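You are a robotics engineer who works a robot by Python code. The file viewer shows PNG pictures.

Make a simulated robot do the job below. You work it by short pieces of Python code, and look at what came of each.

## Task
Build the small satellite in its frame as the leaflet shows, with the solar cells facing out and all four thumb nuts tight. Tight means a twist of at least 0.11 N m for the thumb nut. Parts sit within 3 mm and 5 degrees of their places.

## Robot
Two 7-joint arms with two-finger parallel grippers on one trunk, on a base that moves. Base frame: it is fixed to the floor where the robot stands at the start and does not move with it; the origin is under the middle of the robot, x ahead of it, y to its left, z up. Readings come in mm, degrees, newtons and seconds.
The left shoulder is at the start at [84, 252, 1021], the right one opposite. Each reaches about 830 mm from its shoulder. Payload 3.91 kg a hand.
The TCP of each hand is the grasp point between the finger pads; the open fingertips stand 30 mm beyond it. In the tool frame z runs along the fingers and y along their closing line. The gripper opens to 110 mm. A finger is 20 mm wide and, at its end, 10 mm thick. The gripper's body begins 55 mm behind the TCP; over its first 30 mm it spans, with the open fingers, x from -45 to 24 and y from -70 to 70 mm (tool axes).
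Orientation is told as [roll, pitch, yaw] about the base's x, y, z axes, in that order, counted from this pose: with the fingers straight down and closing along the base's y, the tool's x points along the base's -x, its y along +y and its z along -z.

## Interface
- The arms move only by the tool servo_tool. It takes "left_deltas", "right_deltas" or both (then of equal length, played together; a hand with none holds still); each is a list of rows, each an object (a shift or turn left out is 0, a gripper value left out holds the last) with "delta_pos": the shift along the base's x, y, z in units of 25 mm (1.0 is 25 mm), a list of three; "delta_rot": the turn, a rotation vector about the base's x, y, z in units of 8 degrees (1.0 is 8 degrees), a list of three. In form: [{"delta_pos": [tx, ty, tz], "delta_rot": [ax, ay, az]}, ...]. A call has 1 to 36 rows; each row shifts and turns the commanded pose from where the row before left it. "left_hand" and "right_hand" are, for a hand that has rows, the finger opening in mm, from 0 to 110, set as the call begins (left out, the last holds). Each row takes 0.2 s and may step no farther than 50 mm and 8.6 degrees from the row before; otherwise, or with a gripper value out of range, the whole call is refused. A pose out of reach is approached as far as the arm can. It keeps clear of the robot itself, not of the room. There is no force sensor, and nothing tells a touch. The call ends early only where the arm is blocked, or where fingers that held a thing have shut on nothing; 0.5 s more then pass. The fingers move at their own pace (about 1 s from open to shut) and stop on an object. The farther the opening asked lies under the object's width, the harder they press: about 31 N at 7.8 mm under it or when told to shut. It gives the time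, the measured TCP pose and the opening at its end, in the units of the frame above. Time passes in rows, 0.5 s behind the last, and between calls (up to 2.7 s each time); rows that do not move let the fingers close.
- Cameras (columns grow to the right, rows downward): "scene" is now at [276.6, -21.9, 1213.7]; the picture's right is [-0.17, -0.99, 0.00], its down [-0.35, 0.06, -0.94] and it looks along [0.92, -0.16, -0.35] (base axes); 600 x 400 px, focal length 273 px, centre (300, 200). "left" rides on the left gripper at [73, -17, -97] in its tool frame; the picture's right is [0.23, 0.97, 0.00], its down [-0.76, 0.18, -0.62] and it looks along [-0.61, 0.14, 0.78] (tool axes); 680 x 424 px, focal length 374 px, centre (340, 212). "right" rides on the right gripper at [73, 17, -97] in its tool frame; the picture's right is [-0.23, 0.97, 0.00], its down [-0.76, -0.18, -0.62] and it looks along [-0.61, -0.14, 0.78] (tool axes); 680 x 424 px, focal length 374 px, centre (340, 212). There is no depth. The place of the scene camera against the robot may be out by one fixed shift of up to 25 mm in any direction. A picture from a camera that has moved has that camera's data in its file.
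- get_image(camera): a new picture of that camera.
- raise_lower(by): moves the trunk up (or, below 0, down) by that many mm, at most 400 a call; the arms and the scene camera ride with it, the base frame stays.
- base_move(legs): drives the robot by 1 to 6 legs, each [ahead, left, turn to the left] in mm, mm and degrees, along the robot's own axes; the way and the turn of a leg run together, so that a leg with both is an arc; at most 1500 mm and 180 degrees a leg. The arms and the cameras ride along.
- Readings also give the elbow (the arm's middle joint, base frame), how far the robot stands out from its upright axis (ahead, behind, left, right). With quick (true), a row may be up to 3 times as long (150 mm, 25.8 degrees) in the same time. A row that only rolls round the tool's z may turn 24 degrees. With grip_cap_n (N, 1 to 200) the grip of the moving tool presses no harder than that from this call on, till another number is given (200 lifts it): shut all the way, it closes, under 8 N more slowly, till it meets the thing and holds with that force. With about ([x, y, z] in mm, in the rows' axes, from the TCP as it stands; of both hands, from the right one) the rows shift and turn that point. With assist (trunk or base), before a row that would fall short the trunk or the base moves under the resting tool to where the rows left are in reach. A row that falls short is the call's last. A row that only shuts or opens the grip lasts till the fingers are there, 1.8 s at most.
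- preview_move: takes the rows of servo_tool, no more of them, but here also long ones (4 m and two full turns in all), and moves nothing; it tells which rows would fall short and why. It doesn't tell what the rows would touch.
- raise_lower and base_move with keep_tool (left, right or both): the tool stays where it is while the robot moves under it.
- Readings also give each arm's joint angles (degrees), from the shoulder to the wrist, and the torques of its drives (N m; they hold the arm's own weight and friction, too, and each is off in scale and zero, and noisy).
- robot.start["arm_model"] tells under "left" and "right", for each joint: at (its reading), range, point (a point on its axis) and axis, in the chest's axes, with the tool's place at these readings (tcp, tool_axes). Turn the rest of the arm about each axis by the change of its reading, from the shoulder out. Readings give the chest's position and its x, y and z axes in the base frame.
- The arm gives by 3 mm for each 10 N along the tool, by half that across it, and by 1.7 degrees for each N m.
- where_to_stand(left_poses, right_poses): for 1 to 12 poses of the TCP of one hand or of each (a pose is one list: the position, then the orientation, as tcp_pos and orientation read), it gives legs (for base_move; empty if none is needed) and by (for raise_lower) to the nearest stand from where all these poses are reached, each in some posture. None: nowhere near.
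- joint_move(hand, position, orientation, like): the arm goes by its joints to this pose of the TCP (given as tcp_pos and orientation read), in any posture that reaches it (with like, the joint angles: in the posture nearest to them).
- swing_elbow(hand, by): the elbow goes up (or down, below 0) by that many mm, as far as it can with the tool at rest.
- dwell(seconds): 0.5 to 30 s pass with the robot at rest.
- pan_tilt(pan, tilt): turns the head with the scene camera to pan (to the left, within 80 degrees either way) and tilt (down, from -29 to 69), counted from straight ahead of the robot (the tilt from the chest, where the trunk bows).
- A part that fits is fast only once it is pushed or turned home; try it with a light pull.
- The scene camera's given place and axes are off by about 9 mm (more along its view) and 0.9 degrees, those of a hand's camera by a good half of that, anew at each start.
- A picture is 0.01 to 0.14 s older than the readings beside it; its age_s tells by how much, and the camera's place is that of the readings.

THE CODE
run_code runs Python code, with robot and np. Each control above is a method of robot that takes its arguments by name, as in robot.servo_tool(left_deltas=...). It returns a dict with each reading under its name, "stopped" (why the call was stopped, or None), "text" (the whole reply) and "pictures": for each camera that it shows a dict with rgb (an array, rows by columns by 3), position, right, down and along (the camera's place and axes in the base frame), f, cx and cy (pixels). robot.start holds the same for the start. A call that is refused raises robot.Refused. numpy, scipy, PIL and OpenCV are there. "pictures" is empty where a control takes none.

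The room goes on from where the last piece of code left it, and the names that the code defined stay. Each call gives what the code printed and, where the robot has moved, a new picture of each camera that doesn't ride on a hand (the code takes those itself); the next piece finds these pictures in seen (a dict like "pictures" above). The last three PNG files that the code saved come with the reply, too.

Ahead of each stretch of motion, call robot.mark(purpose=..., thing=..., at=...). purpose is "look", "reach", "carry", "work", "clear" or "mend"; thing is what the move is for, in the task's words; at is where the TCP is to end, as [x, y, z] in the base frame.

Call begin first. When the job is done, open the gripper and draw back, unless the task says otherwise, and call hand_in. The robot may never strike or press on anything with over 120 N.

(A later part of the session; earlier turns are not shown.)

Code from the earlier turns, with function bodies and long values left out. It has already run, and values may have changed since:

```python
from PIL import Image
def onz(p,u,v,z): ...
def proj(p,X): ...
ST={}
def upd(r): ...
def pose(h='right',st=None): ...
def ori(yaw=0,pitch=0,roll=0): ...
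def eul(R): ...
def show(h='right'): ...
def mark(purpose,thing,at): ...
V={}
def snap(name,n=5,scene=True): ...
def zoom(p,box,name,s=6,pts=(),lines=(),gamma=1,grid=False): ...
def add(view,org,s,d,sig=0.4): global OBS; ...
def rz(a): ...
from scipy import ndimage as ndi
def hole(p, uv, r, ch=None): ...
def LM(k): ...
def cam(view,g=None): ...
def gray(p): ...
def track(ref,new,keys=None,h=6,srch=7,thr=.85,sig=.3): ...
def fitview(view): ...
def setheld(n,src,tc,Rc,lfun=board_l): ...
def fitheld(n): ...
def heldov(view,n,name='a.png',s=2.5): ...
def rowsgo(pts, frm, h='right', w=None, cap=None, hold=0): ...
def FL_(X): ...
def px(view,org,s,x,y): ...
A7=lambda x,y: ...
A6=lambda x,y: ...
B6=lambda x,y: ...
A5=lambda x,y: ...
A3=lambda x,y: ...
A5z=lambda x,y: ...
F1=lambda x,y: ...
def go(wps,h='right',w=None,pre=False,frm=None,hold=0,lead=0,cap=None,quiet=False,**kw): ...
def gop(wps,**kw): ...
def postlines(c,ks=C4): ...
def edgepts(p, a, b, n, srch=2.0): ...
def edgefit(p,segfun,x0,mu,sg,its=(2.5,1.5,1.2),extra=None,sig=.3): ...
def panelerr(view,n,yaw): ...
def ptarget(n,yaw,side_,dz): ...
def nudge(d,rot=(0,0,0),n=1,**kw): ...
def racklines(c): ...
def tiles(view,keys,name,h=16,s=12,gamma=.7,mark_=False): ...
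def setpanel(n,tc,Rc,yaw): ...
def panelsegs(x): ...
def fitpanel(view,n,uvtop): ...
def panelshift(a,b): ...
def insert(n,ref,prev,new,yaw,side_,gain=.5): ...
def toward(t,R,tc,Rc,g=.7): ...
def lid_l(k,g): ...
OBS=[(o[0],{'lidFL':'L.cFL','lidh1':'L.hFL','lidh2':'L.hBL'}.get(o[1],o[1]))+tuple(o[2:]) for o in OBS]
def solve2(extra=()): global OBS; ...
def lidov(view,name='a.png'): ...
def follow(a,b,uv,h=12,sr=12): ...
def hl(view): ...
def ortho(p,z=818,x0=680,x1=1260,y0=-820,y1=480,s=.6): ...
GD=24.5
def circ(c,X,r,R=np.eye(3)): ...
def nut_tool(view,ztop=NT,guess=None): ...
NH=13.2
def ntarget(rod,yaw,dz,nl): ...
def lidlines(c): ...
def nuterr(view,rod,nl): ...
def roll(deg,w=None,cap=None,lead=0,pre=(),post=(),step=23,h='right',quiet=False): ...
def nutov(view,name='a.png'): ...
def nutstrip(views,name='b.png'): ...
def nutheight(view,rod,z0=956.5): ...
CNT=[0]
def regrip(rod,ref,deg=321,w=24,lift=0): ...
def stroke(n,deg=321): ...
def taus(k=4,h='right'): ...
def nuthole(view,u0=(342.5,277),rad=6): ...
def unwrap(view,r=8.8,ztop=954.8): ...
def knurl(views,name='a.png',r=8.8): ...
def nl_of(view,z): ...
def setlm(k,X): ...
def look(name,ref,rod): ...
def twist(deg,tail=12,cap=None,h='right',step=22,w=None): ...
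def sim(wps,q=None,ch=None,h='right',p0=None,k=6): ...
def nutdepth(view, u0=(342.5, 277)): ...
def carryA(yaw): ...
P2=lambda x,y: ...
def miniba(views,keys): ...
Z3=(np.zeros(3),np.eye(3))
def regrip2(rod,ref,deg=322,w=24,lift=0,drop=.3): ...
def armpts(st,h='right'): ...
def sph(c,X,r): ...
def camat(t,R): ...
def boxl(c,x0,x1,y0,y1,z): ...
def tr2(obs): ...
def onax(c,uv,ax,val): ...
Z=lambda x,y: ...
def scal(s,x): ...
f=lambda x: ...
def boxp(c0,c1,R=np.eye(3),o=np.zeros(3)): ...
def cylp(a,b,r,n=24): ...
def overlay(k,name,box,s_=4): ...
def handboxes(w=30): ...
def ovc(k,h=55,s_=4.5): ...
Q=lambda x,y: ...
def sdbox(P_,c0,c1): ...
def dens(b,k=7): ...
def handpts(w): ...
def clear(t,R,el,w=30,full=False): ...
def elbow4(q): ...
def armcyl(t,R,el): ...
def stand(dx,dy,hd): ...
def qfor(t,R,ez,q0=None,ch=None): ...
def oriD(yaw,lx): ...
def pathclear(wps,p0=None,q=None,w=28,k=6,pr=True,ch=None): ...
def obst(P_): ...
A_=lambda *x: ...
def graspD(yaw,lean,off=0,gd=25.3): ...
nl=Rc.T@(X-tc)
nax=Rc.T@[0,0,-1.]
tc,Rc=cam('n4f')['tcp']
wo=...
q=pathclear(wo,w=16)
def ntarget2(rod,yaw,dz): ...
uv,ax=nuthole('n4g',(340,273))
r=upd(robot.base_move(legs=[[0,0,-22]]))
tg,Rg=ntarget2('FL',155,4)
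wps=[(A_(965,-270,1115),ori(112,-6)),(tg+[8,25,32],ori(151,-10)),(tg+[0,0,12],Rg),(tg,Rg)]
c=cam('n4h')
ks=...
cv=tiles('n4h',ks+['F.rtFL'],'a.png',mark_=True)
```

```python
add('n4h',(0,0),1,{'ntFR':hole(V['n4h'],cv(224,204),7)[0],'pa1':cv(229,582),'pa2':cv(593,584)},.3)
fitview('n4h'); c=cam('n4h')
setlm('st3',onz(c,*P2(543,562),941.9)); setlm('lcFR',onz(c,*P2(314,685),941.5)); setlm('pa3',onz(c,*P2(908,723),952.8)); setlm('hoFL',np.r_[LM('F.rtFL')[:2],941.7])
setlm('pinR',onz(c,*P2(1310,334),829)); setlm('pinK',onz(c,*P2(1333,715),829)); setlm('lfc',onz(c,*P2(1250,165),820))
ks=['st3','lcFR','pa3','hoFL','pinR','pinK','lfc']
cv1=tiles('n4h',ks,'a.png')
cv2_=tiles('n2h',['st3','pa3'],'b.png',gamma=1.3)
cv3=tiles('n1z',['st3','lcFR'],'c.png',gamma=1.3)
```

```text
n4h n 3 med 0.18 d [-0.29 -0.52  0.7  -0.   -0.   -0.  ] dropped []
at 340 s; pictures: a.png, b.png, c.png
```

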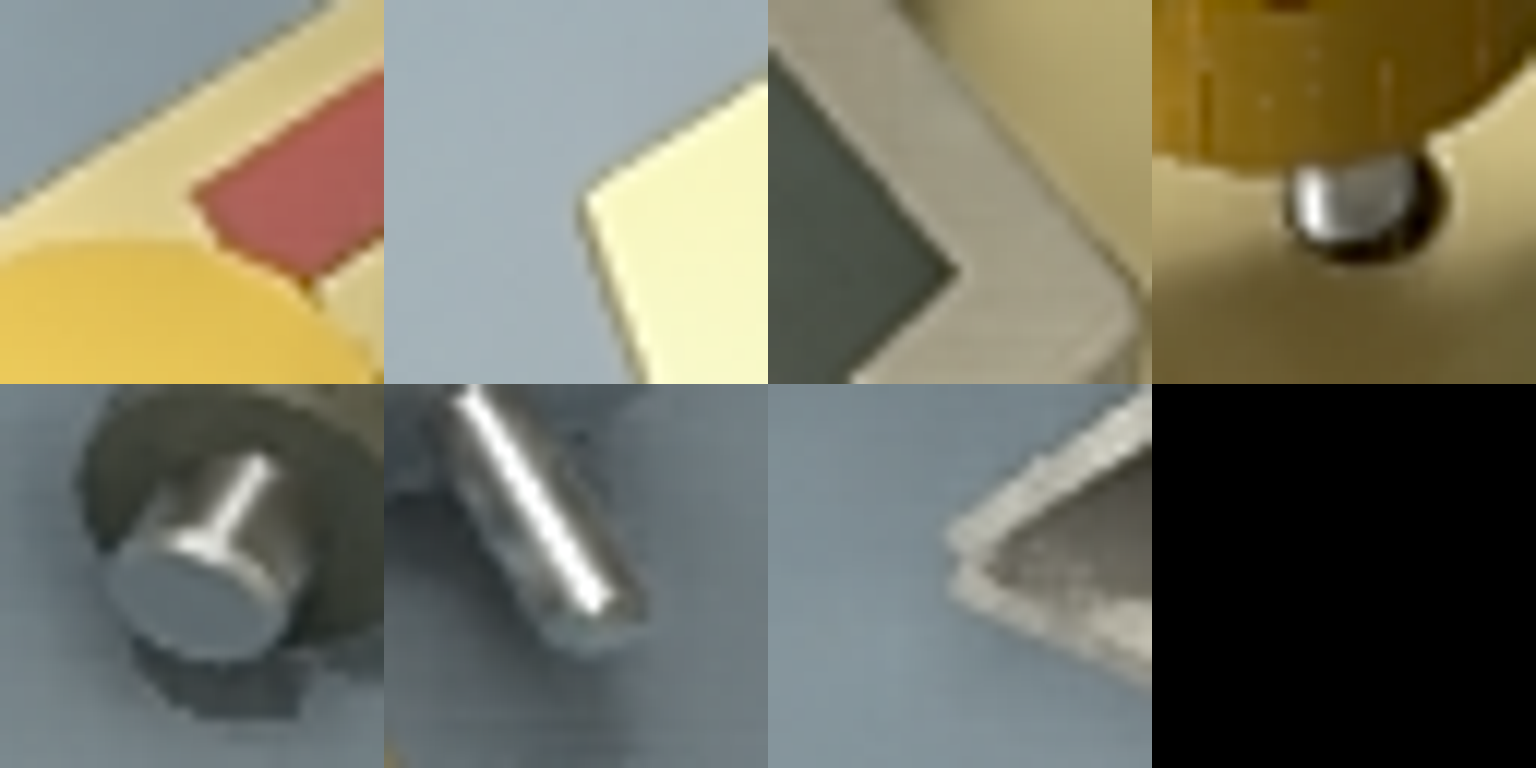

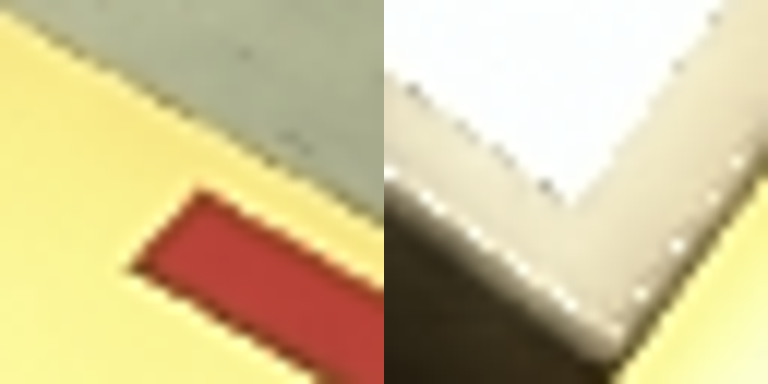

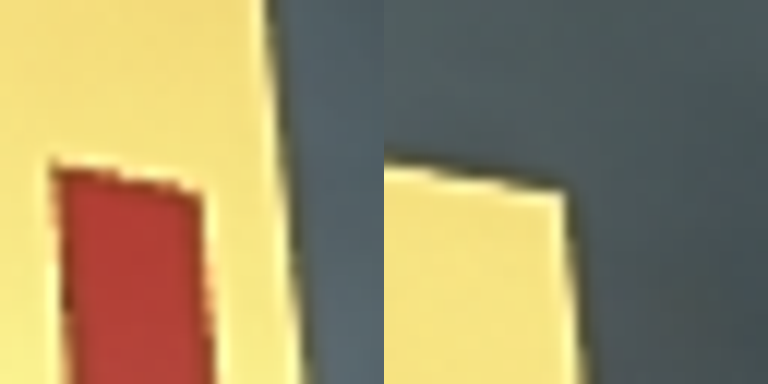

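```python
add('n4h',(0,0),1,{'st3':cv1(189,194),'lcFR':cv1(578,196),'pa3':cv1(960,270)},.3); add('n4h',(0,0),1,{'hoFL':cv1(1355,200)},.6)
add('n2h',(0,0),1,{'st3':cv2_(200,187),'pa3':cv2_(571,206)},.3)
add('n1z',(0,0),1,{'st3':cv3(203,193),'lcFR':cv3(568,190)},.3)
miniba(['n4h','n3d','n2h','n1z'],['lcFL','st1','st2','pa1','pa2','tabc','st3','lcFR','pa3'])
c=cam('n4h')
for k,xy,z in [('pinR',(190,605),829),('pinK',(592,635),829),('lfc',(985,570),821)]:
    setlm(k,onz(c,*cv1(*xy),z)); add('n4h',(0,0),1,{k:cv1(*xy)},.4)
OBS[:]=[o for o in OBS if o[1]!='hoFL']
def nl_of(view,z,u0=(342.5,277)):
    c=cam(view);tc,Rc=c['tcp'];uv,ax=nuthole(view,u0); o=Rc.T@(c['position']-tc); d=Rc.T@(c['along']+(uv[0]-340)/c['f']*c['right']+(uv[1]-212)/c['f']*c['down'])
    return o+d*(z-o[2])/d[2]
nl=nl_of('n4h',24.7,(341,274))
def err4(v):
    tc,Rc=cam(v)['tcp']; e=tc+Rc@(nl+NH*nax)-LM('F.rtFL'); print('err',e,'axis',Rc@nax,'nl',nl_of(v,nl[2],(341,274))); return e
e=err4('n4h')
tc,Rc=c['tcp']; Xn=tc+Rc@nl
zoom(V['n4h'],(290,225,400,335),'a.png',8,gamma=.7,lines=[circ(c,Xn,8.95),circ(c,Xn-[0,0,8.5],9.1),circ(c,LM('F.rtFL'),1.9),circ(c,LM('hoFL'),1.9)]);
```

```text
n4h {'ntFR': array([0.2, 0.1]), 'pa1': array([-0.2,  0. ]), 'pa2': array([ 0.2, -0.1]), 'st3': array([-0. , -0.1]), 'lcFR': array([-0., -0.]), 'pa3': array([-0. ,  0.2]), 'hoFL': array([-0.6, -0.8])}
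n3d {'F.rtFL': array([ 0., -0.]), 'F.eoFR': array([ 0. , -0.1]), 'F.eiFR': array([-0.1,  0.2]), 'lcFL': array([-0.1,  0.1]), 'st1': array([ 0.1, -0. ]), 'st2': array([-0. ,  0.1]), 'pa1': array([0., 0.]), 'pa2': array([ 0. , -0.1]), 'tabc': array([ 0.1, -0. ])}
n2h {'F.rtFL': array([-0.2, -0.2]), 'lcFL': array([ 0.1, -0. ]), 'st1': array([-0.1,  0.1]), 'st2': array([ 0. , -0.3]), 'pa1': array([0.2, 0.7]), 'pa2': array([-0.4,  0.1]), 'F.rtFR': array([ 0.1, -0. ]), 'F.scBR': array([0. , 0.2]), 'tmp': array([-0.1, -0.1]), 'st3': array([-0.1, -0. ]), 'pa3': array([ 0.3, -0.1])}
n1z {'F.rtFL': array([-0.1,  0.1]), 'st1': array([ 0.1, -0.1]), 'st2': array([-0.1,  0.1]), 'pa1': array([ 0. , -0.3]), 'pa2': array([ 0.1, -0.1]), 'F.rtFR': array([0.3, 0.1]), 'tabc': array([-0.1, -0.1]), 'ntBL': array([-0.1, -0.1]), 'st3': array([-0.1,  0.1]), 'lcFR': array([-0.1,  0. ])}
{'lcFL': array([ 833.09, -477.63,  941.3 ]), 'st1': array([ 836.55, -512.  ,  941.97]), 'st2': array([ 841.38, -512.01,  941.61]), 'pa1': array([ 874.28, -537.09,  952.73]), 'pa2': array([ 874.41, -519.09,  952.89]), 'tabc': array([ 716.22, -799.35,  813.92]), 'st3': array([ 836.15, -544.01,  941.71]), 'lcFR': array([ 832.79, -578.34,  941.56]), 'pa3': array([ 892.31, -519.03,  952.36])}
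[[-0.2  -0.55  0.88 -0.01  0.03 -0.02]
 [-0.08 -0.1  -0.51 -0.01 -0.03 -0.01]
 [ 0.92  0.19 -0.51  0.05 -0.02  0.1 ]
 [-0.03  0.32  0.27 -0.01 -0.04 -0.01]]
err [-0.13 -1.65  3.73] axis [ 0.   -0.01 -1.  ] nl [-1.13 -0.04 24.7 ]
at 340 s; pictures: a.png
```

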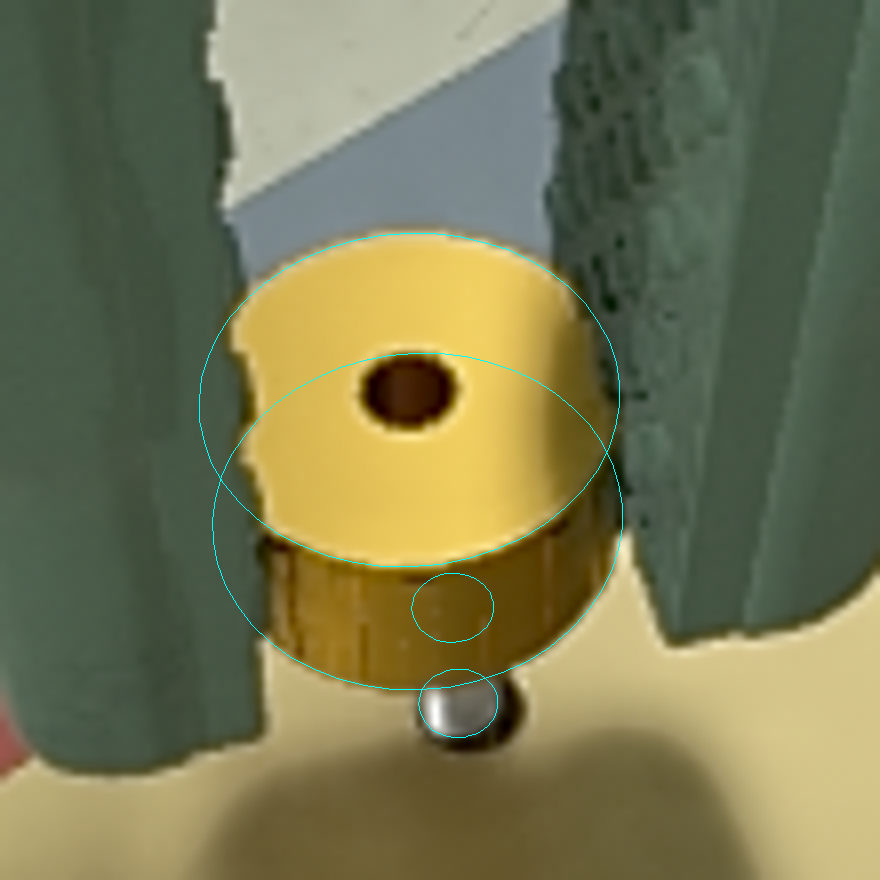

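```python
def look4(name):
    snap(name,scene=False);track('n4h',name,h=6);fitview(name); return err4(name)
nudge(-np.array([.8,.85,.95])*(e-[0,.1,1.1]),n=2); e=look4('n4i')
```

```text
t 340.9 right [ 857.03 -505.92  987.9 ] [  0.2  -9.9 154.8] w 15.3 stopped None
   q [122.2, 104.2, -119.2, 103.7, 87.1, -92.4, -154.0] tau [4.15, -6.34, 7.72, 0.95, 0.11, -0.09, 0.0] elbow [ 580. -495. 1213.] chest [ 613.   87. 1252.]
tracked ['ntFR', 'pa1', 'st3', 'lcFR', 'pa3', 'pinR', 'pinK', 'lfc']
n4i n 8 med 0.09 d [ 0.23 -0.14  0.37 -0.04  0.02 -0.05] dropped []
err [0.02 0.3  1.18] axis [-0.   -0.01 -1.  ] nl [-1.13 -0.05 24.7 ]
at 341 s; pictures: scene
```

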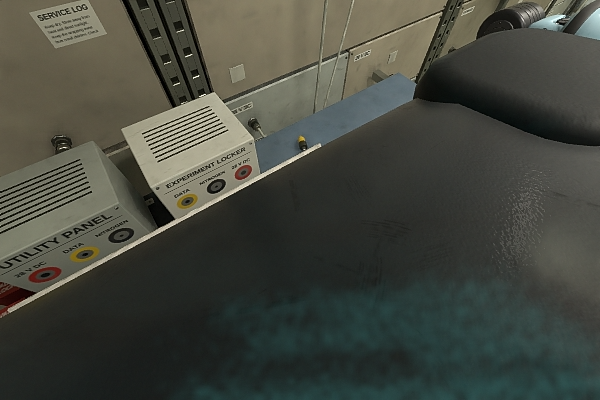

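```python
nudge([0,-.1,-4],n=3); e=look4('n4j')
if e[2]<-1.5 and np.abs(nl_of('n4j',nl[2],(341,274))-nl).max()<.3:
    nudge([-.4*e[0],-.4*e[1],-5.1-e[2]],n=2); e=look4('n4k'); print(nutheight('n4k','FL',957.5))
    nutstrip(['n4h','n4i','n4j','n4k'],'c.png')
```

```text
t 341.8 right [ 856.94 -505.88  984.3 ] [  0.3  -9.7 154.8] w 15.3 stopped None
   q [121.9, 104.0, -119.6, 103.6, 87.0, -91.7, -154.0] tau [4.06, -6.1, 7.62, 0.84, 0.19, -0.07, -0.02] elbow [ 582. -493. 1215.] chest [ 613.   87. 1252.]
tracked ['ntFR', 'pa1', 'st3', 'lcFR', 'pa3', 'pinR', 'pinK', 'lfc']
n4j n 8 med 0.07 d [ 0.03 -0.19  0.44  0.03  0.06 -0.07] dropped []
err [ 0.17  0.16 -2.43] axis [-0.   -0.01 -1.  ] nl [-1.13 -0.05 24.7 ]
t 342.5 right [ 856.75 -506.23  982.5 ] [  0.2  -9.7 154.8] w 15.4 stopped None
   q [121.8, 104.0, -119.8, 103.4, 87.1, -91.3, -154.1] tau [4.12, -6.19, 7.63, 1.05, 0.21, -0.25, 0.01] elbow [ 582. -493. 1215.] chest [ 613.   87. 1252.]
tracked ['ntFR', 'pa1', 'st3', 'lcFR', 'pa3', 'pinR', 'pinK']
n4k n 7 med 0.06 d [ 0.56 -0.51  0.3   0.01  0.01 -0.07] dropped []
err [ 0.36 -0.34 -4.42] axis [ 0.   -0.01 -1.  ] nl [-0.93 -0.   24.7 ]
(957.53, array([ 0.04, -0.  ]), array([ 9.66, 12.39]))
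at 342 s; pictures: scene, c.png
```

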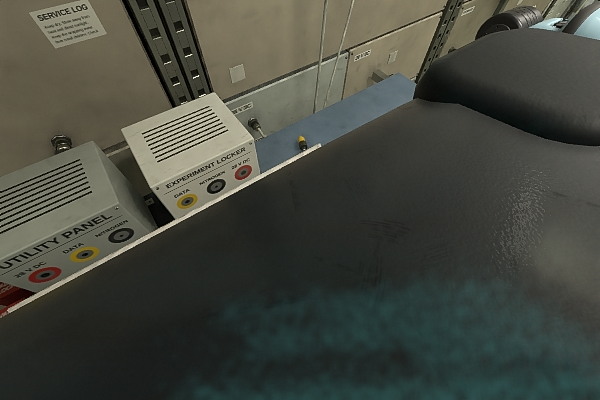

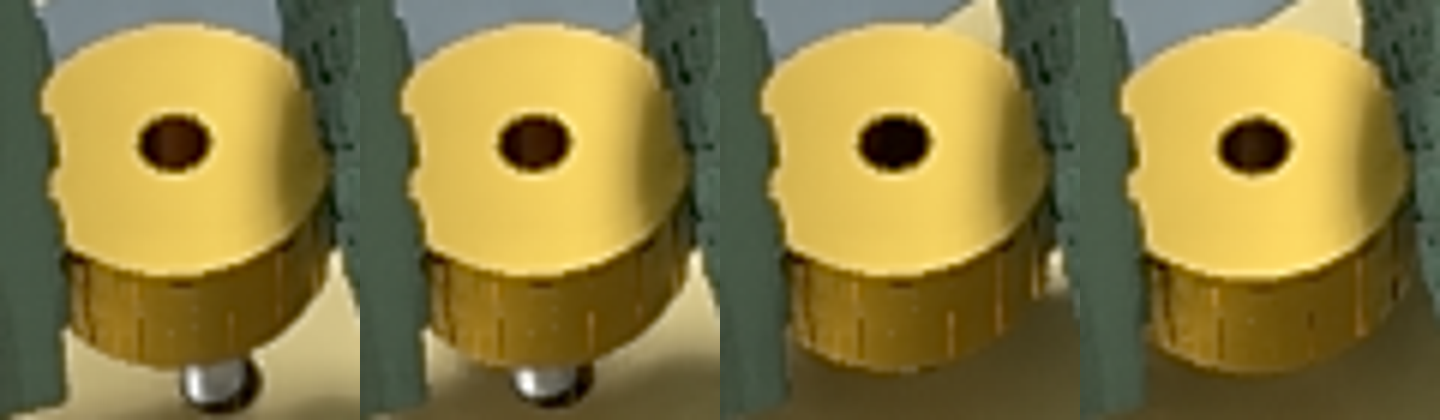

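```python
tg=np.r_[LM('F.rtFL')[:2],957.45+24.3]; Rg=ori(157); sim([(tg,Rg)])
mark('work','thumb nut',tg-[0,0,2.5])
go([(tg,Rg)],frm=cam('n4k')['tcp'],w=24,lead=2,rstep=4)
snap('n4l',scene=False);track('n4h','n4l',h=6,thr=.8);tc,Rc=fitview('n4l');print(tc,eul(Rc),nutheight('n4l','FL',957.5))
nutov('n4l');
```

```text
[ 122.  111. -118.  111.   80.  -86. -155.] 0.0 [ 545. -485. 1200.]
t 344.3 right [ 852.79 -504.1   982.7 ] [  0.   -0.3 157.4] w 23.6 stopped None
   q [121.2, 110.6, -117.5, 110.9, 80.6, -85.5, -155.4] tau [2.42, -5.17, 7.86, 1.27, -0.02, 0.07, -0.04] elbow [ 549. -485. 1201.] chest [ 613.   87. 1252.]
tracked ['ntFR', 'pa1', 'pa2', 'st3', 'lcFR', 'pa3', 'pinR', 'pinK']
n4l n 8 med 0.08 d [-0.36  0.41  0.08  0.02  0.03 -0.03] dropped []
[ 852.29 -503.94  981.89] [ -0.01  -0.31 157.38] (957.62, array([-0.1,  0. ]), array([11.07, 12.68]))
at 344 s; pictures: scene, a.png
```

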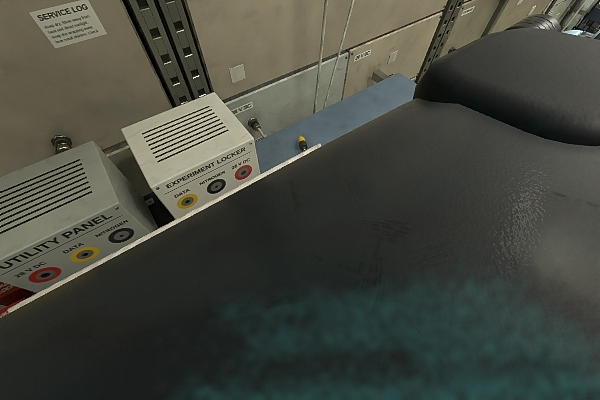

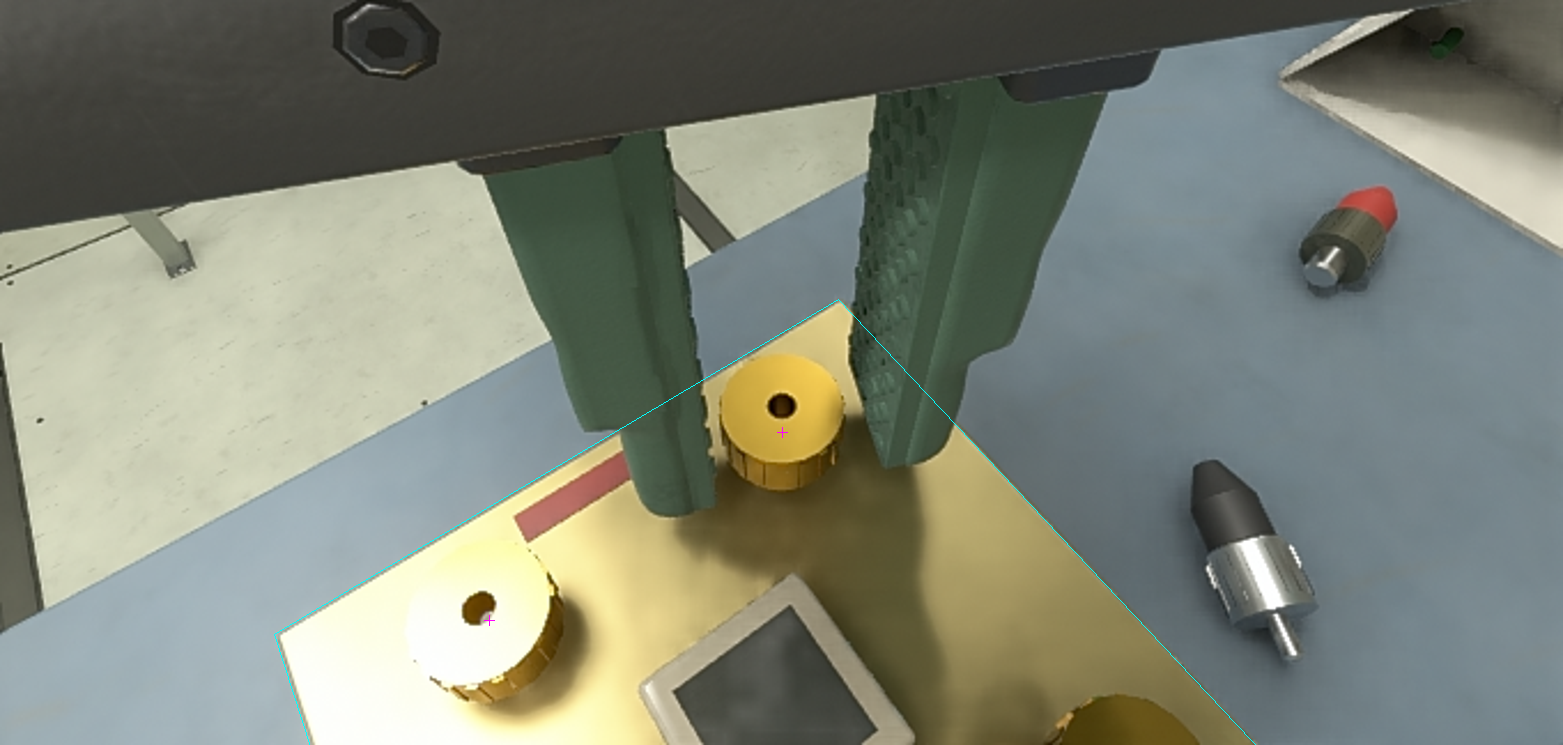

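```python
d=np.r_[LM('F.rtFL')[:2]-tc[:2],0]*.6
rowsgo([(d,None)],Z3,w=0,hold=1)
roll(-322,step=22,pre=[(0,0,-1.0)]); assert not ST['stopped']
snap('n4m',scene=False); nutov('n4m')
def regrip2(rod,ref,deg=322,w=23,lift=0,drop=.3):
    CNT[0]+=1;n='q%d'%CNT[0]
    roll(deg,w=w,lead=1,pre=[(0,0,lift*.85),(0,0,lift*.15)],post=[(0,0,-lift-drop)],quiet=True)
    assert not ST['stopped']
    snap(n,scene=False);track(ref,n,h=6);tc,Rc=fitview(n);hh=nutheight(n,rod)
    d=np.r_[LM('F.rt'+rod)[:2],hh[0]+GD-.2]-tc;print('height',hh,'d',d,'tc',tc)
    d[:2]*=.5; d[2]=min(d[2],0)
    rowsgo([(d,None)],Z3,w=0,hold=1)
    snap(n+'c',scene=False);return n
n=regrip2('FL','n4l',lift=4.5,drop=-.4)
```

```text
t 345.3 right [ 851.45 -503.42  980.2 ] [  0.   -0.3 157.4] w 15.5 stopped None
   q [121.2, 110.6, -117.5, 110.9, 80.5, -85.5, -155.4] tau [2.78, -5.4, 7.74, 1.25, 0.08, 0.07, -0.01] elbow [ 548. -486. 1203.] chest [ 613.   87. 1252.]
t 349.1 right [ 852.47 -505.4   980.5 ] [   0.1   -0.3 -165.3] w 15.5 stopped None
   q [138.2, 114.8, -127.5, 110.9, 75.1, -93.5, 165.5] tau [1.63, -8.09, 6.48, 1.85, 0.21, -0.02, 0.04] elbow [ 549. -478. 1160.] chest [ 612.   87. 1252.]
tracked ['ntFR', 'pa1', 'pa2', 'st3', 'lcFR', 'pa3', 'pinR', 'pinK']
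q11 n 8 med 0.12 d [ 0.22  0.36  0.57 -0.01  0.    0.02] dropped []
height (956.99, array([-0.07,  0.  ]), array([11.52, 12.61])) d [-0.01 -0.42  0.6 ] tc [ 851.99 -503.99  980.69]
t 354.3 right [ 852.25 -504.5   980.4 ] [ -0.1  -0.1 157.2] w 16.2 stopped None
   q [118.4, 110.3, -115.7, 111.0, 81.1, -84.0, -155.1] tau [2.82, -4.49, 7.76, 1.28, -0.02, 0.06, 0.03] elbow [ 546. -485. 1210.] chest [ 613.   87. 1252.]
at 354 s; pictures: scene, a.png
```

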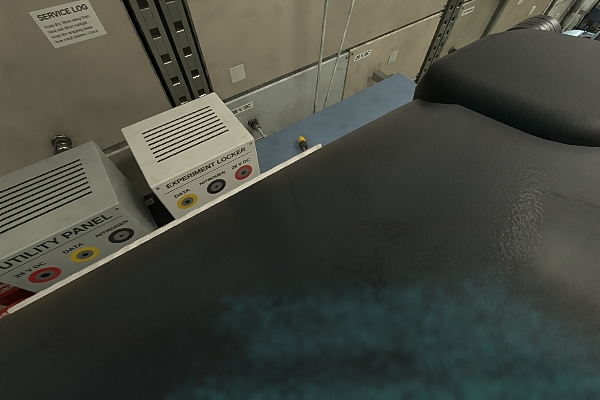

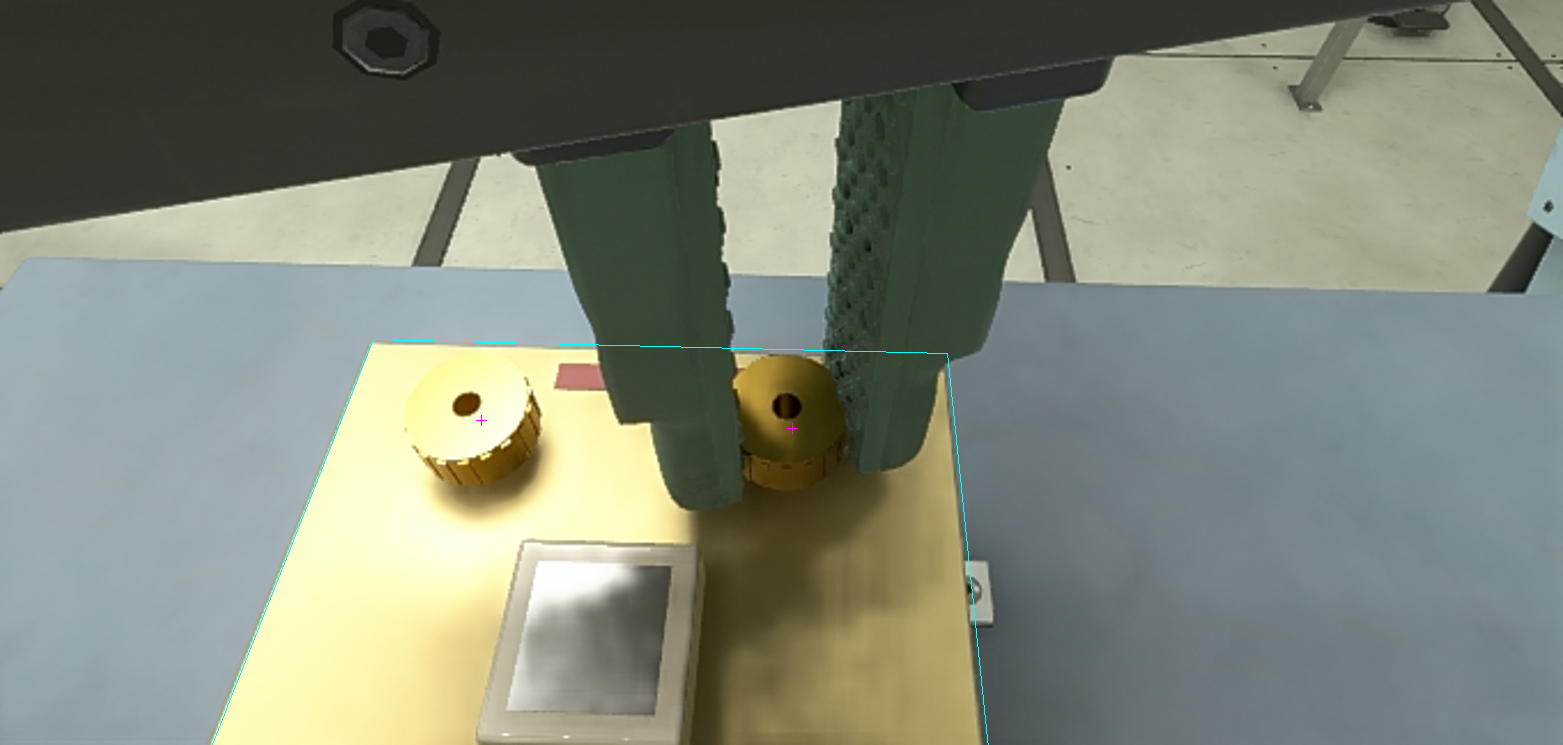

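```python
roll(-320,step=22); assert not ST['stopped']
n=regrip2('FL','n4l',deg=322,lift=4.5,drop=0)
roll(-322,step=22); assert not ST['stopped']
n=regrip2('FL','n4l',deg=322,lift=5,drop=.5)
nutstrip([n,n+'c'],'c.png')
```

```text
t 358.4 right [ 851.94 -504.68  979.3 ] [  -0.2   -0.4 -162.9] w 15.6 stopped None
   q [137.4, 114.6, -126.8, 110.9, 75.6, -93.0, 163.3] tau [3.61, -9.84, 9.68, 2.28, -0.25, -0.19, 0.03] elbow [ 547. -475. 1162.] chest [ 613.   86. 1251.]
tracked ['ntFR', 'pa1', 'pa2', 'st3', 'lcFR', 'pinR', 'pinK']
q12 n 7 med 0.09 d [ 0.21  0.11  0.28  0.    0.01 -0.01] dropped []
height (956.41, array([ 0.01, -0.  ]), array([11.36, 12.72])) d [ 0.45 -0.52  0.13] tc [ 851.53 -503.88  980.58]
t 364.5 right [ 851.08 -505.25  980.2 ] [ -0.3  -0.3 158.9] w 15.8 stopped None
   q [118.5, 110.5, -115.5, 111.0, 81.4, -84.2, -157.0] tau [2.59, -5.1, 7.7, 1.19, 0.03, 0.02, -0.01] elbow [ 547. -486. 1208.] chest [ 614.   87. 1251.]
t 369.0 right [ 851.72 -504.23  979.2 ] [  -0.2   -0.3 -163.1] w 15.5 stopped None
   q [139.1, 115.1, -128.1, 110.8, 74.9, -93.9, 163.3] tau [3.94, -11.32, 8.89, 2.65, 0.26, 0.26, -0.02] elbow [ 544. -474. 1160.] chest [ 612.   85. 1253.]
tracked ['ntFR', 'pa1', 'pa2', 'st3', 'lcFR', 'pinR', 'pinK']
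q13 n 7 med 0.12 d [-0.05  0.44  0.59  0.    0.05  0.06] dropped []
height (955.79, array([ 0.04, -0.  ]), array([11.13, 12.83])) d [ 0.3  -0.63 -0.25] tc [ 851.67 -503.77  980.34]
t 375.1 right [ 851.86 -503.07  979.5 ] [  0.   -0.4 158.8] w 16.0 stopped None
   q [117.6, 110.1, -115.2, 110.9, 81.5, -83.9, -156.8] tau [2.89, -4.58, 7.76, 0.98, 0.02, 0.04, -0.06] elbow [ 548. -487. 1211.] chest [ 613.   87. 1251.]
at 375 s; pictures: scene, c.png
```

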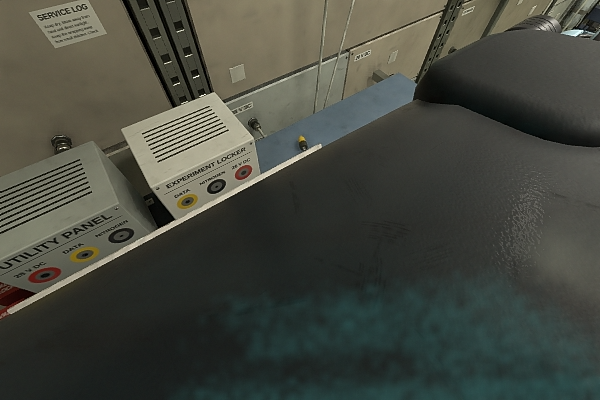

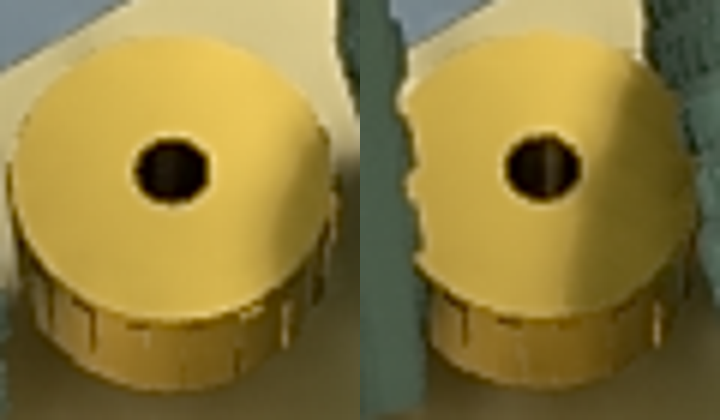

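```python
roll(-322,step=22); assert not ST['stopped']
n=regrip2('FL','n4l',lift=5.5,drop=.6)
twist(222,tail=12); snap(n+'e',scene=False); knurl([n+'c',n+'e'])
```

```text
t 379.2 right [ 851.93 -504.9   979.7 ] [  -0.3   -0.3 -163.2] w 15.7 stopped None
   q [133.7, 113.6, -125.0, 110.8, 76.9, -91.1, 163.9] tau [3.43, -9.17, 8.55, 1.66, -0.12, 0.01, -0.07] elbow [ 547. -479. 1172.] chest [ 613.   87. 1252.]
tracked ['ntFR', 'pa1', 'pa2', 'st3', 'lcFR', 'pa3', 'pinR', 'pinK']
q14 n 8 med 0.11 d [ 0.1   0.87  0.16  0.07 -0.02 -0.02] dropped []
height (955.09, array([-0.06,  0.  ]), array([11.05, 12.55])) d [-0.41 -0.54 -0.67] tc [ 852.38 -503.87  980.06]
t 385.6 right [ 852.25 -504.95  980.6 ] [  0.1   0.  159.1] w 16.0 stopped None
   q [117.1, 110.1, -114.9, 110.9, 81.5, -83.4, -156.8] tau [2.08, -3.99, 6.9, 1.04, 0.07, 0.02, -0.05] elbow [ 545. -488. 1212.] chest [ 613.   87. 1251.]
t 389.0 right [ 852.07 -504.63  980.1 ] [ -0.2  -0.1 -62.5] w 15.7 stopped None
   q [128.1, 112.2, -121.9, 111.1, 78.3, -88.1, 64.0] tau [2.28, -7.12, 7.9, 1.38, 0.14, 0.02, 0.24] elbow [ 545. -483. 1187.] chest [ 613.   87. 1252.]
q14c -34.2
q14e 103.8
at 389 s; pictures: scene, a.png
```

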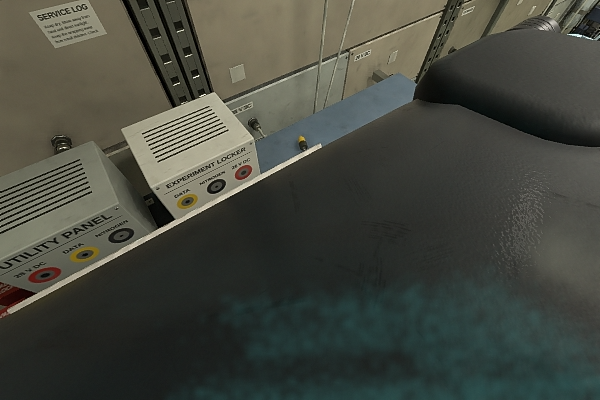

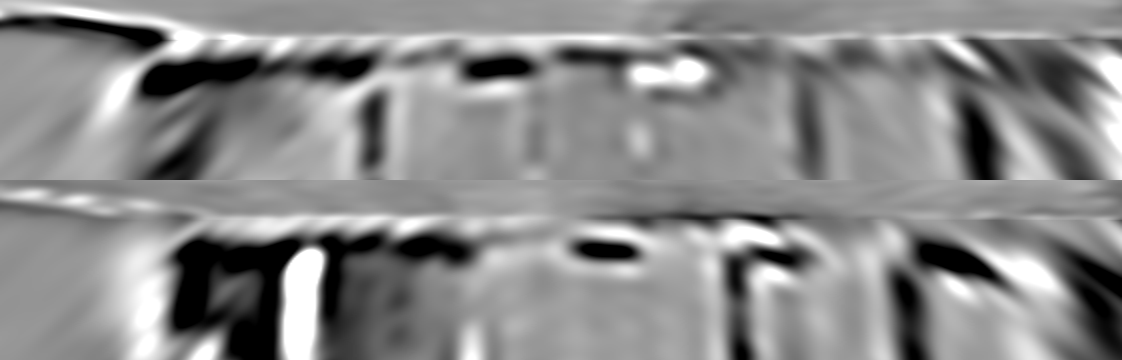

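```python
twist(9,tail=9); snap(n+'f',scene=False); knurl([n+'c',n+'e',n+'f']); nutov(n+'f','b.png');
```

```text
t 390.1 right [ 852.29 -504.86  980.1 ] [ -0.4  -0.3 -71.8] w 16.4 stopped None
   q [129.8, 112.3, -123.5, 110.8, 77.5, -88.7, 73.3] tau [2.34, -6.83, 7.97, 1.45, -0.06, -0.15, 0.13] elbow [ 545. -483. 1182.] chest [ 612.   88. 1252.]
q14c -34.2
q14e 103.8
q14f 94.3
at 390 s; pictures: scene, a.png, b.png
```

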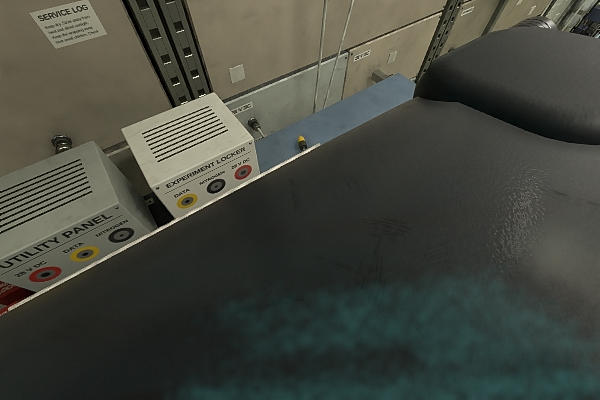

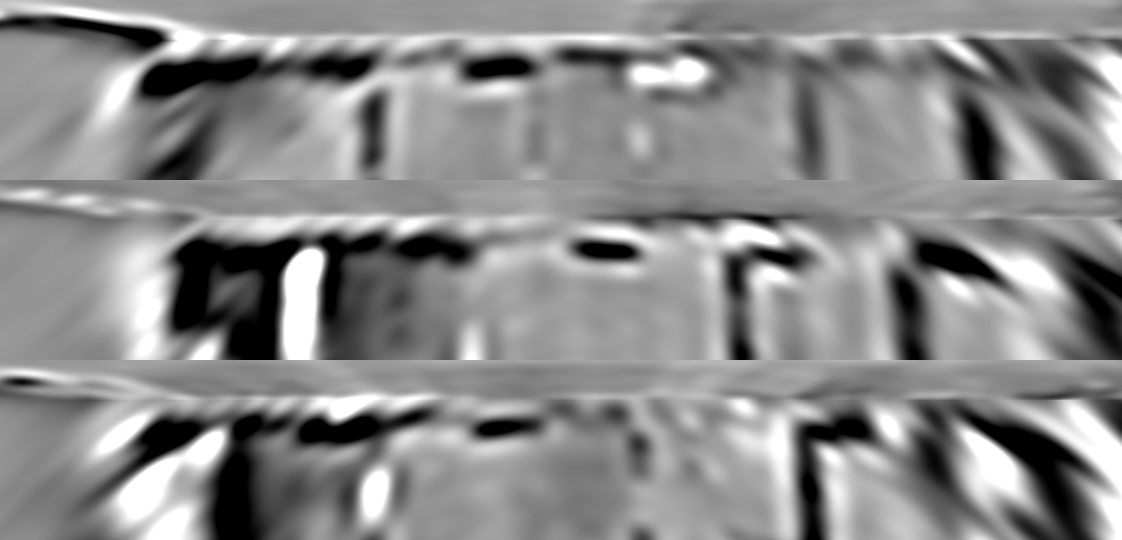

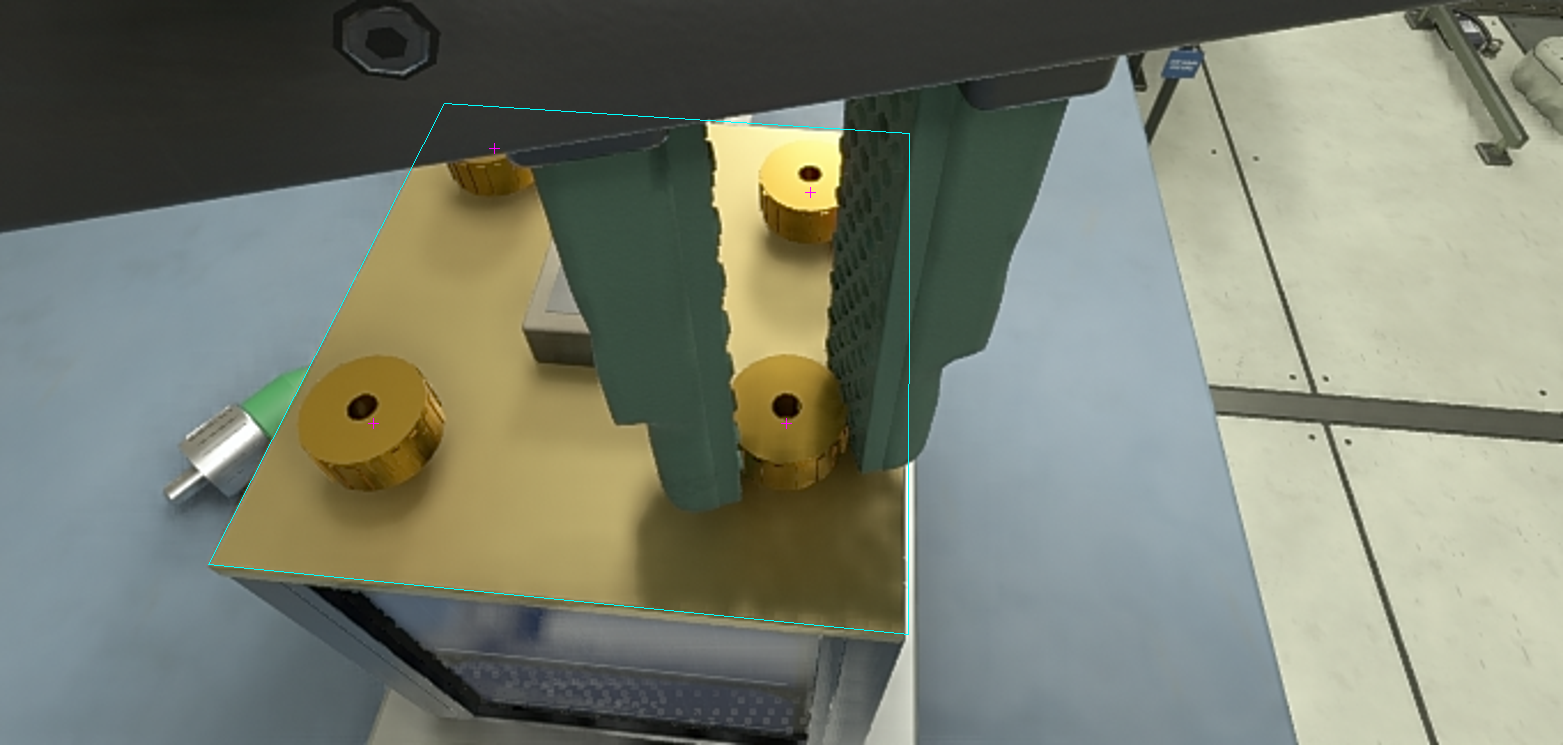

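```python
pp,Rp=pose(); mark('clear','thumb nut',pp+[0,0,30])
go([(pp+[0,0,30],None)],frm=(pp,Rp),w=23,lead=2,step=15)
snap('n4z',scene=False)
def unwrap2(view,rod,r=9.15):
    c=cam(view); P0=np.r_[LM('F.rt'+rod)[:2],954.75]; rp=2.1*c['f']/((P0-c['position'])@c['along']); u=proj(c,P0)
    g=ndi.gaussian_filter(gray(V[view]),rp*.5)-ndi.gaussian_filter(gray(V[view]),rp*1.5); i0,j0=int(u[0])-6,int(u[1])-6
    j,i=np.unravel_index(g[j0:j0+13,i0:i0+13].argmin(),g[j0:j0+13,i0:i0+13].shape)
    uv,ax=hole(V[view],(i0+i+.5,j0+j+.5),rp); X=onz(c,*uv,954.75)
    cd=c['position']-X; a0=20*np.round(np.degrees(np.arctan2(cd[1],cd[0]))/20)
    th=np.radians(a0+np.arange(-60,60.01,.25)); s=np.arange(-1,7,.1)
    rr=np.where(s<0,r+s,r)[:,None]; zz=np.where(s<0,0,-s)[:,None]
    u=proj(c,X+np.stack([rr*np.cos(th),rr*np.sin(th),zz+0*th],-1)); im=ndi.map_coordinates(gray(V[view]),[u[...,1]-.5,u[...,0]-.5],order=3)+1
    im=im/ndi.gaussian_filter(im,(6,25)); return np.clip((im-.6)/.7,0,1)*255
rows=[('q3h','BL'),('n1z','BL'),('n2d','BL'),('q14f','BL'),None,('n2o','BR'),('n2z','BR'),('n4z','BR'),None,('q10f','FR'),('n4h','FR'),('n4m','FR'),None,('q14f','FL'),('n4z','FL')]
im=np.vstack([np.zeros((6,481)) if r_ is None else unwrap2(*r_) for r_ in rows]); Image.fromarray(im.astype(np.uint8)).resize((962,im.shape[0])).save('a.png')
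zoom(V['n4z'],(0,100,680,424),'b.png',2.3,gamma=.8);
```

```text
t 391.8 right [ 851.04 -504.67 1009.6 ] [ -0.3  -0.3 -71.9] w 23.3 stopped None
   q [129.4, 112.5, -118.0, 112.0, 79.4, -93.5, 73.3] tau [2.4, -7.64, 7.55, 1.08, 0.1, -0.01, -0.04] elbow [ 546. -480. 1188.] chest [ 612.   88. 1252.]
at 392 s; pictures: scene, a.png, b.png
```

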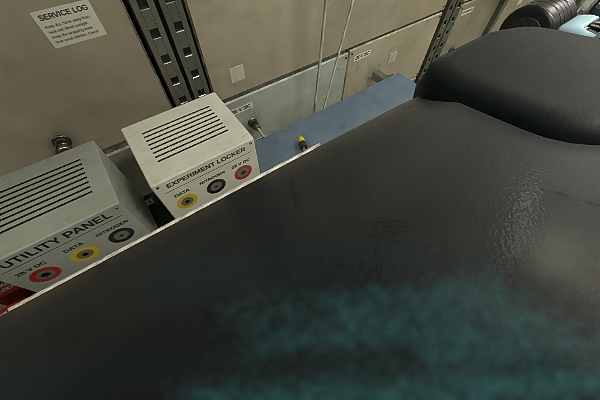

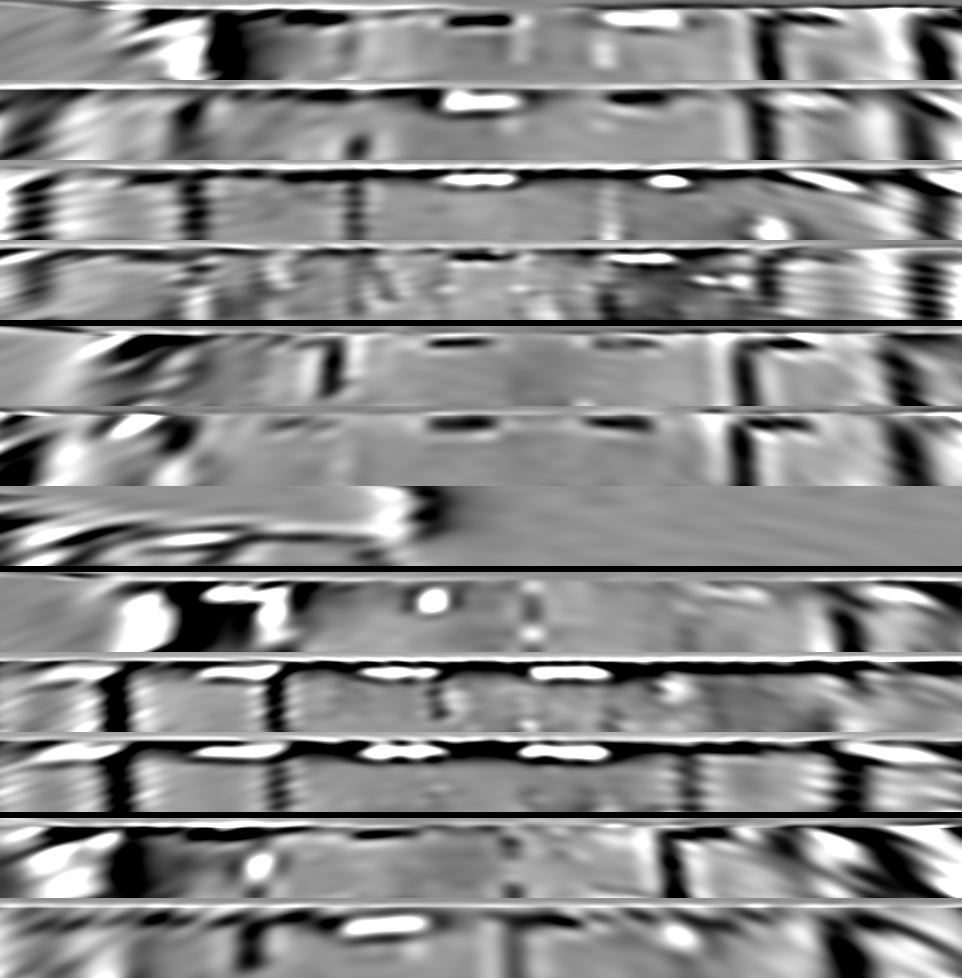

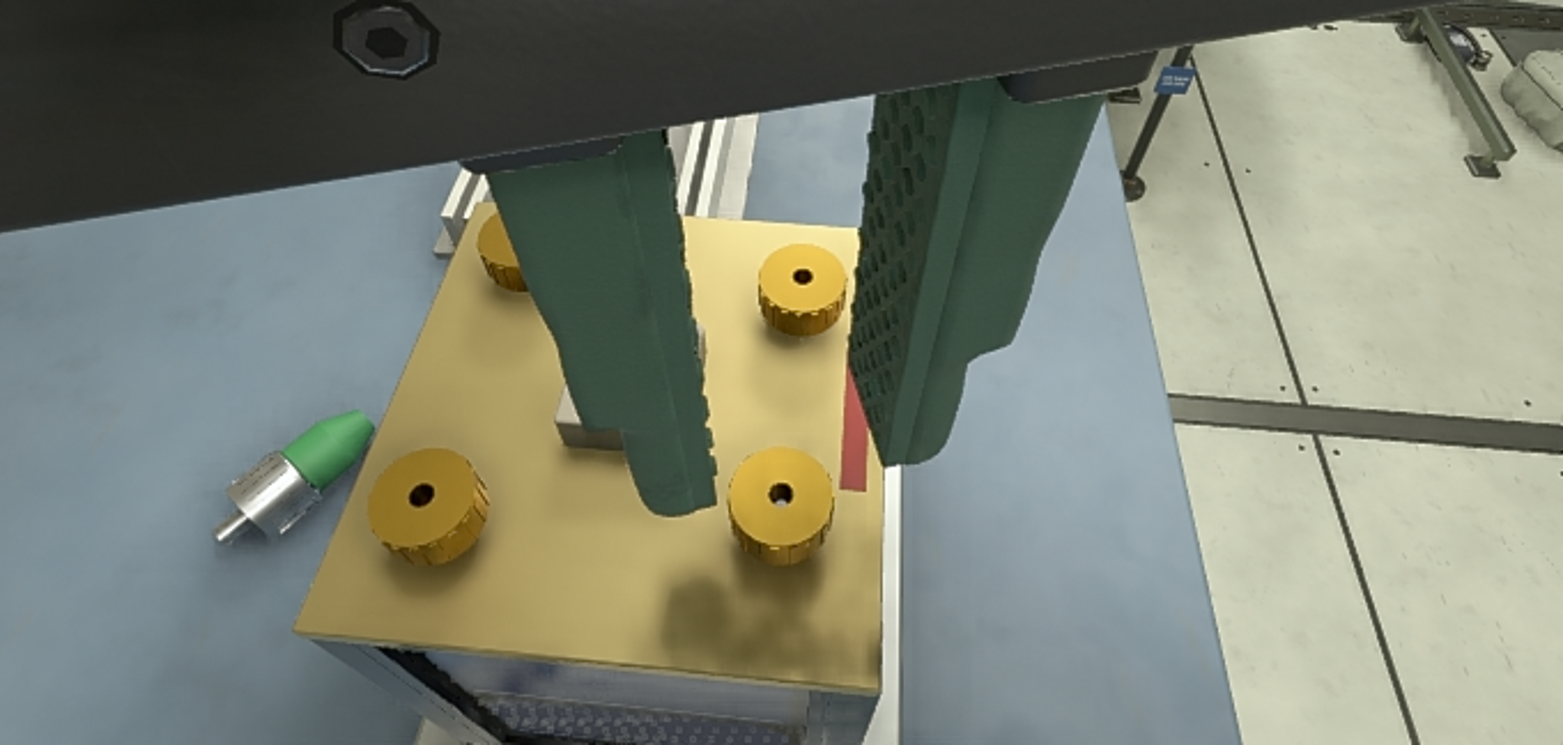

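```python
tg=A_(865,-450,1110); mark('clear','satellite',tg)
gop([(A_(853,-500,1050),None),(tg,None)],w=100,cap=200)
snap('end',scene=False)
zoom(V['end'],(0,100,680,424),'b.png',2.3,gamma=.8)
c=cam('end'); u=proj(c,A_(883,-528,930)).astype(int); zoom(V['end'],(u[0]-110,u[1]-90,u[0]+110,u[1]+130),'c.png',5,gamma=.7)
rows=[('n2o','BR'),('n2z','BR'),('end','BR')]
im=np.vstack([unwrap2(*r_) for r_ in rows]); Image.fromarray(im.astype(np.uint8)).resize((962,im.shape[0])).save('a.png')
```

```text
5 every row is in reach
t 393.3 right [ 866.94 -449.25 1109.6 ] [ -0.2  -0.3 -71.9] w 99.9 stopped None
   q [125.8, 106.0, -100.1, 120.1, 90.9, -105.9, 86.3] tau [3.33, -5.75, 6.91, 0.32, 0.0, 0.11, -0.05] elbow [ 572. -493. 1216.] chest [ 613.   87. 1251.]
at 393 s; pictures: scene, b.png, c.png, a.png
```

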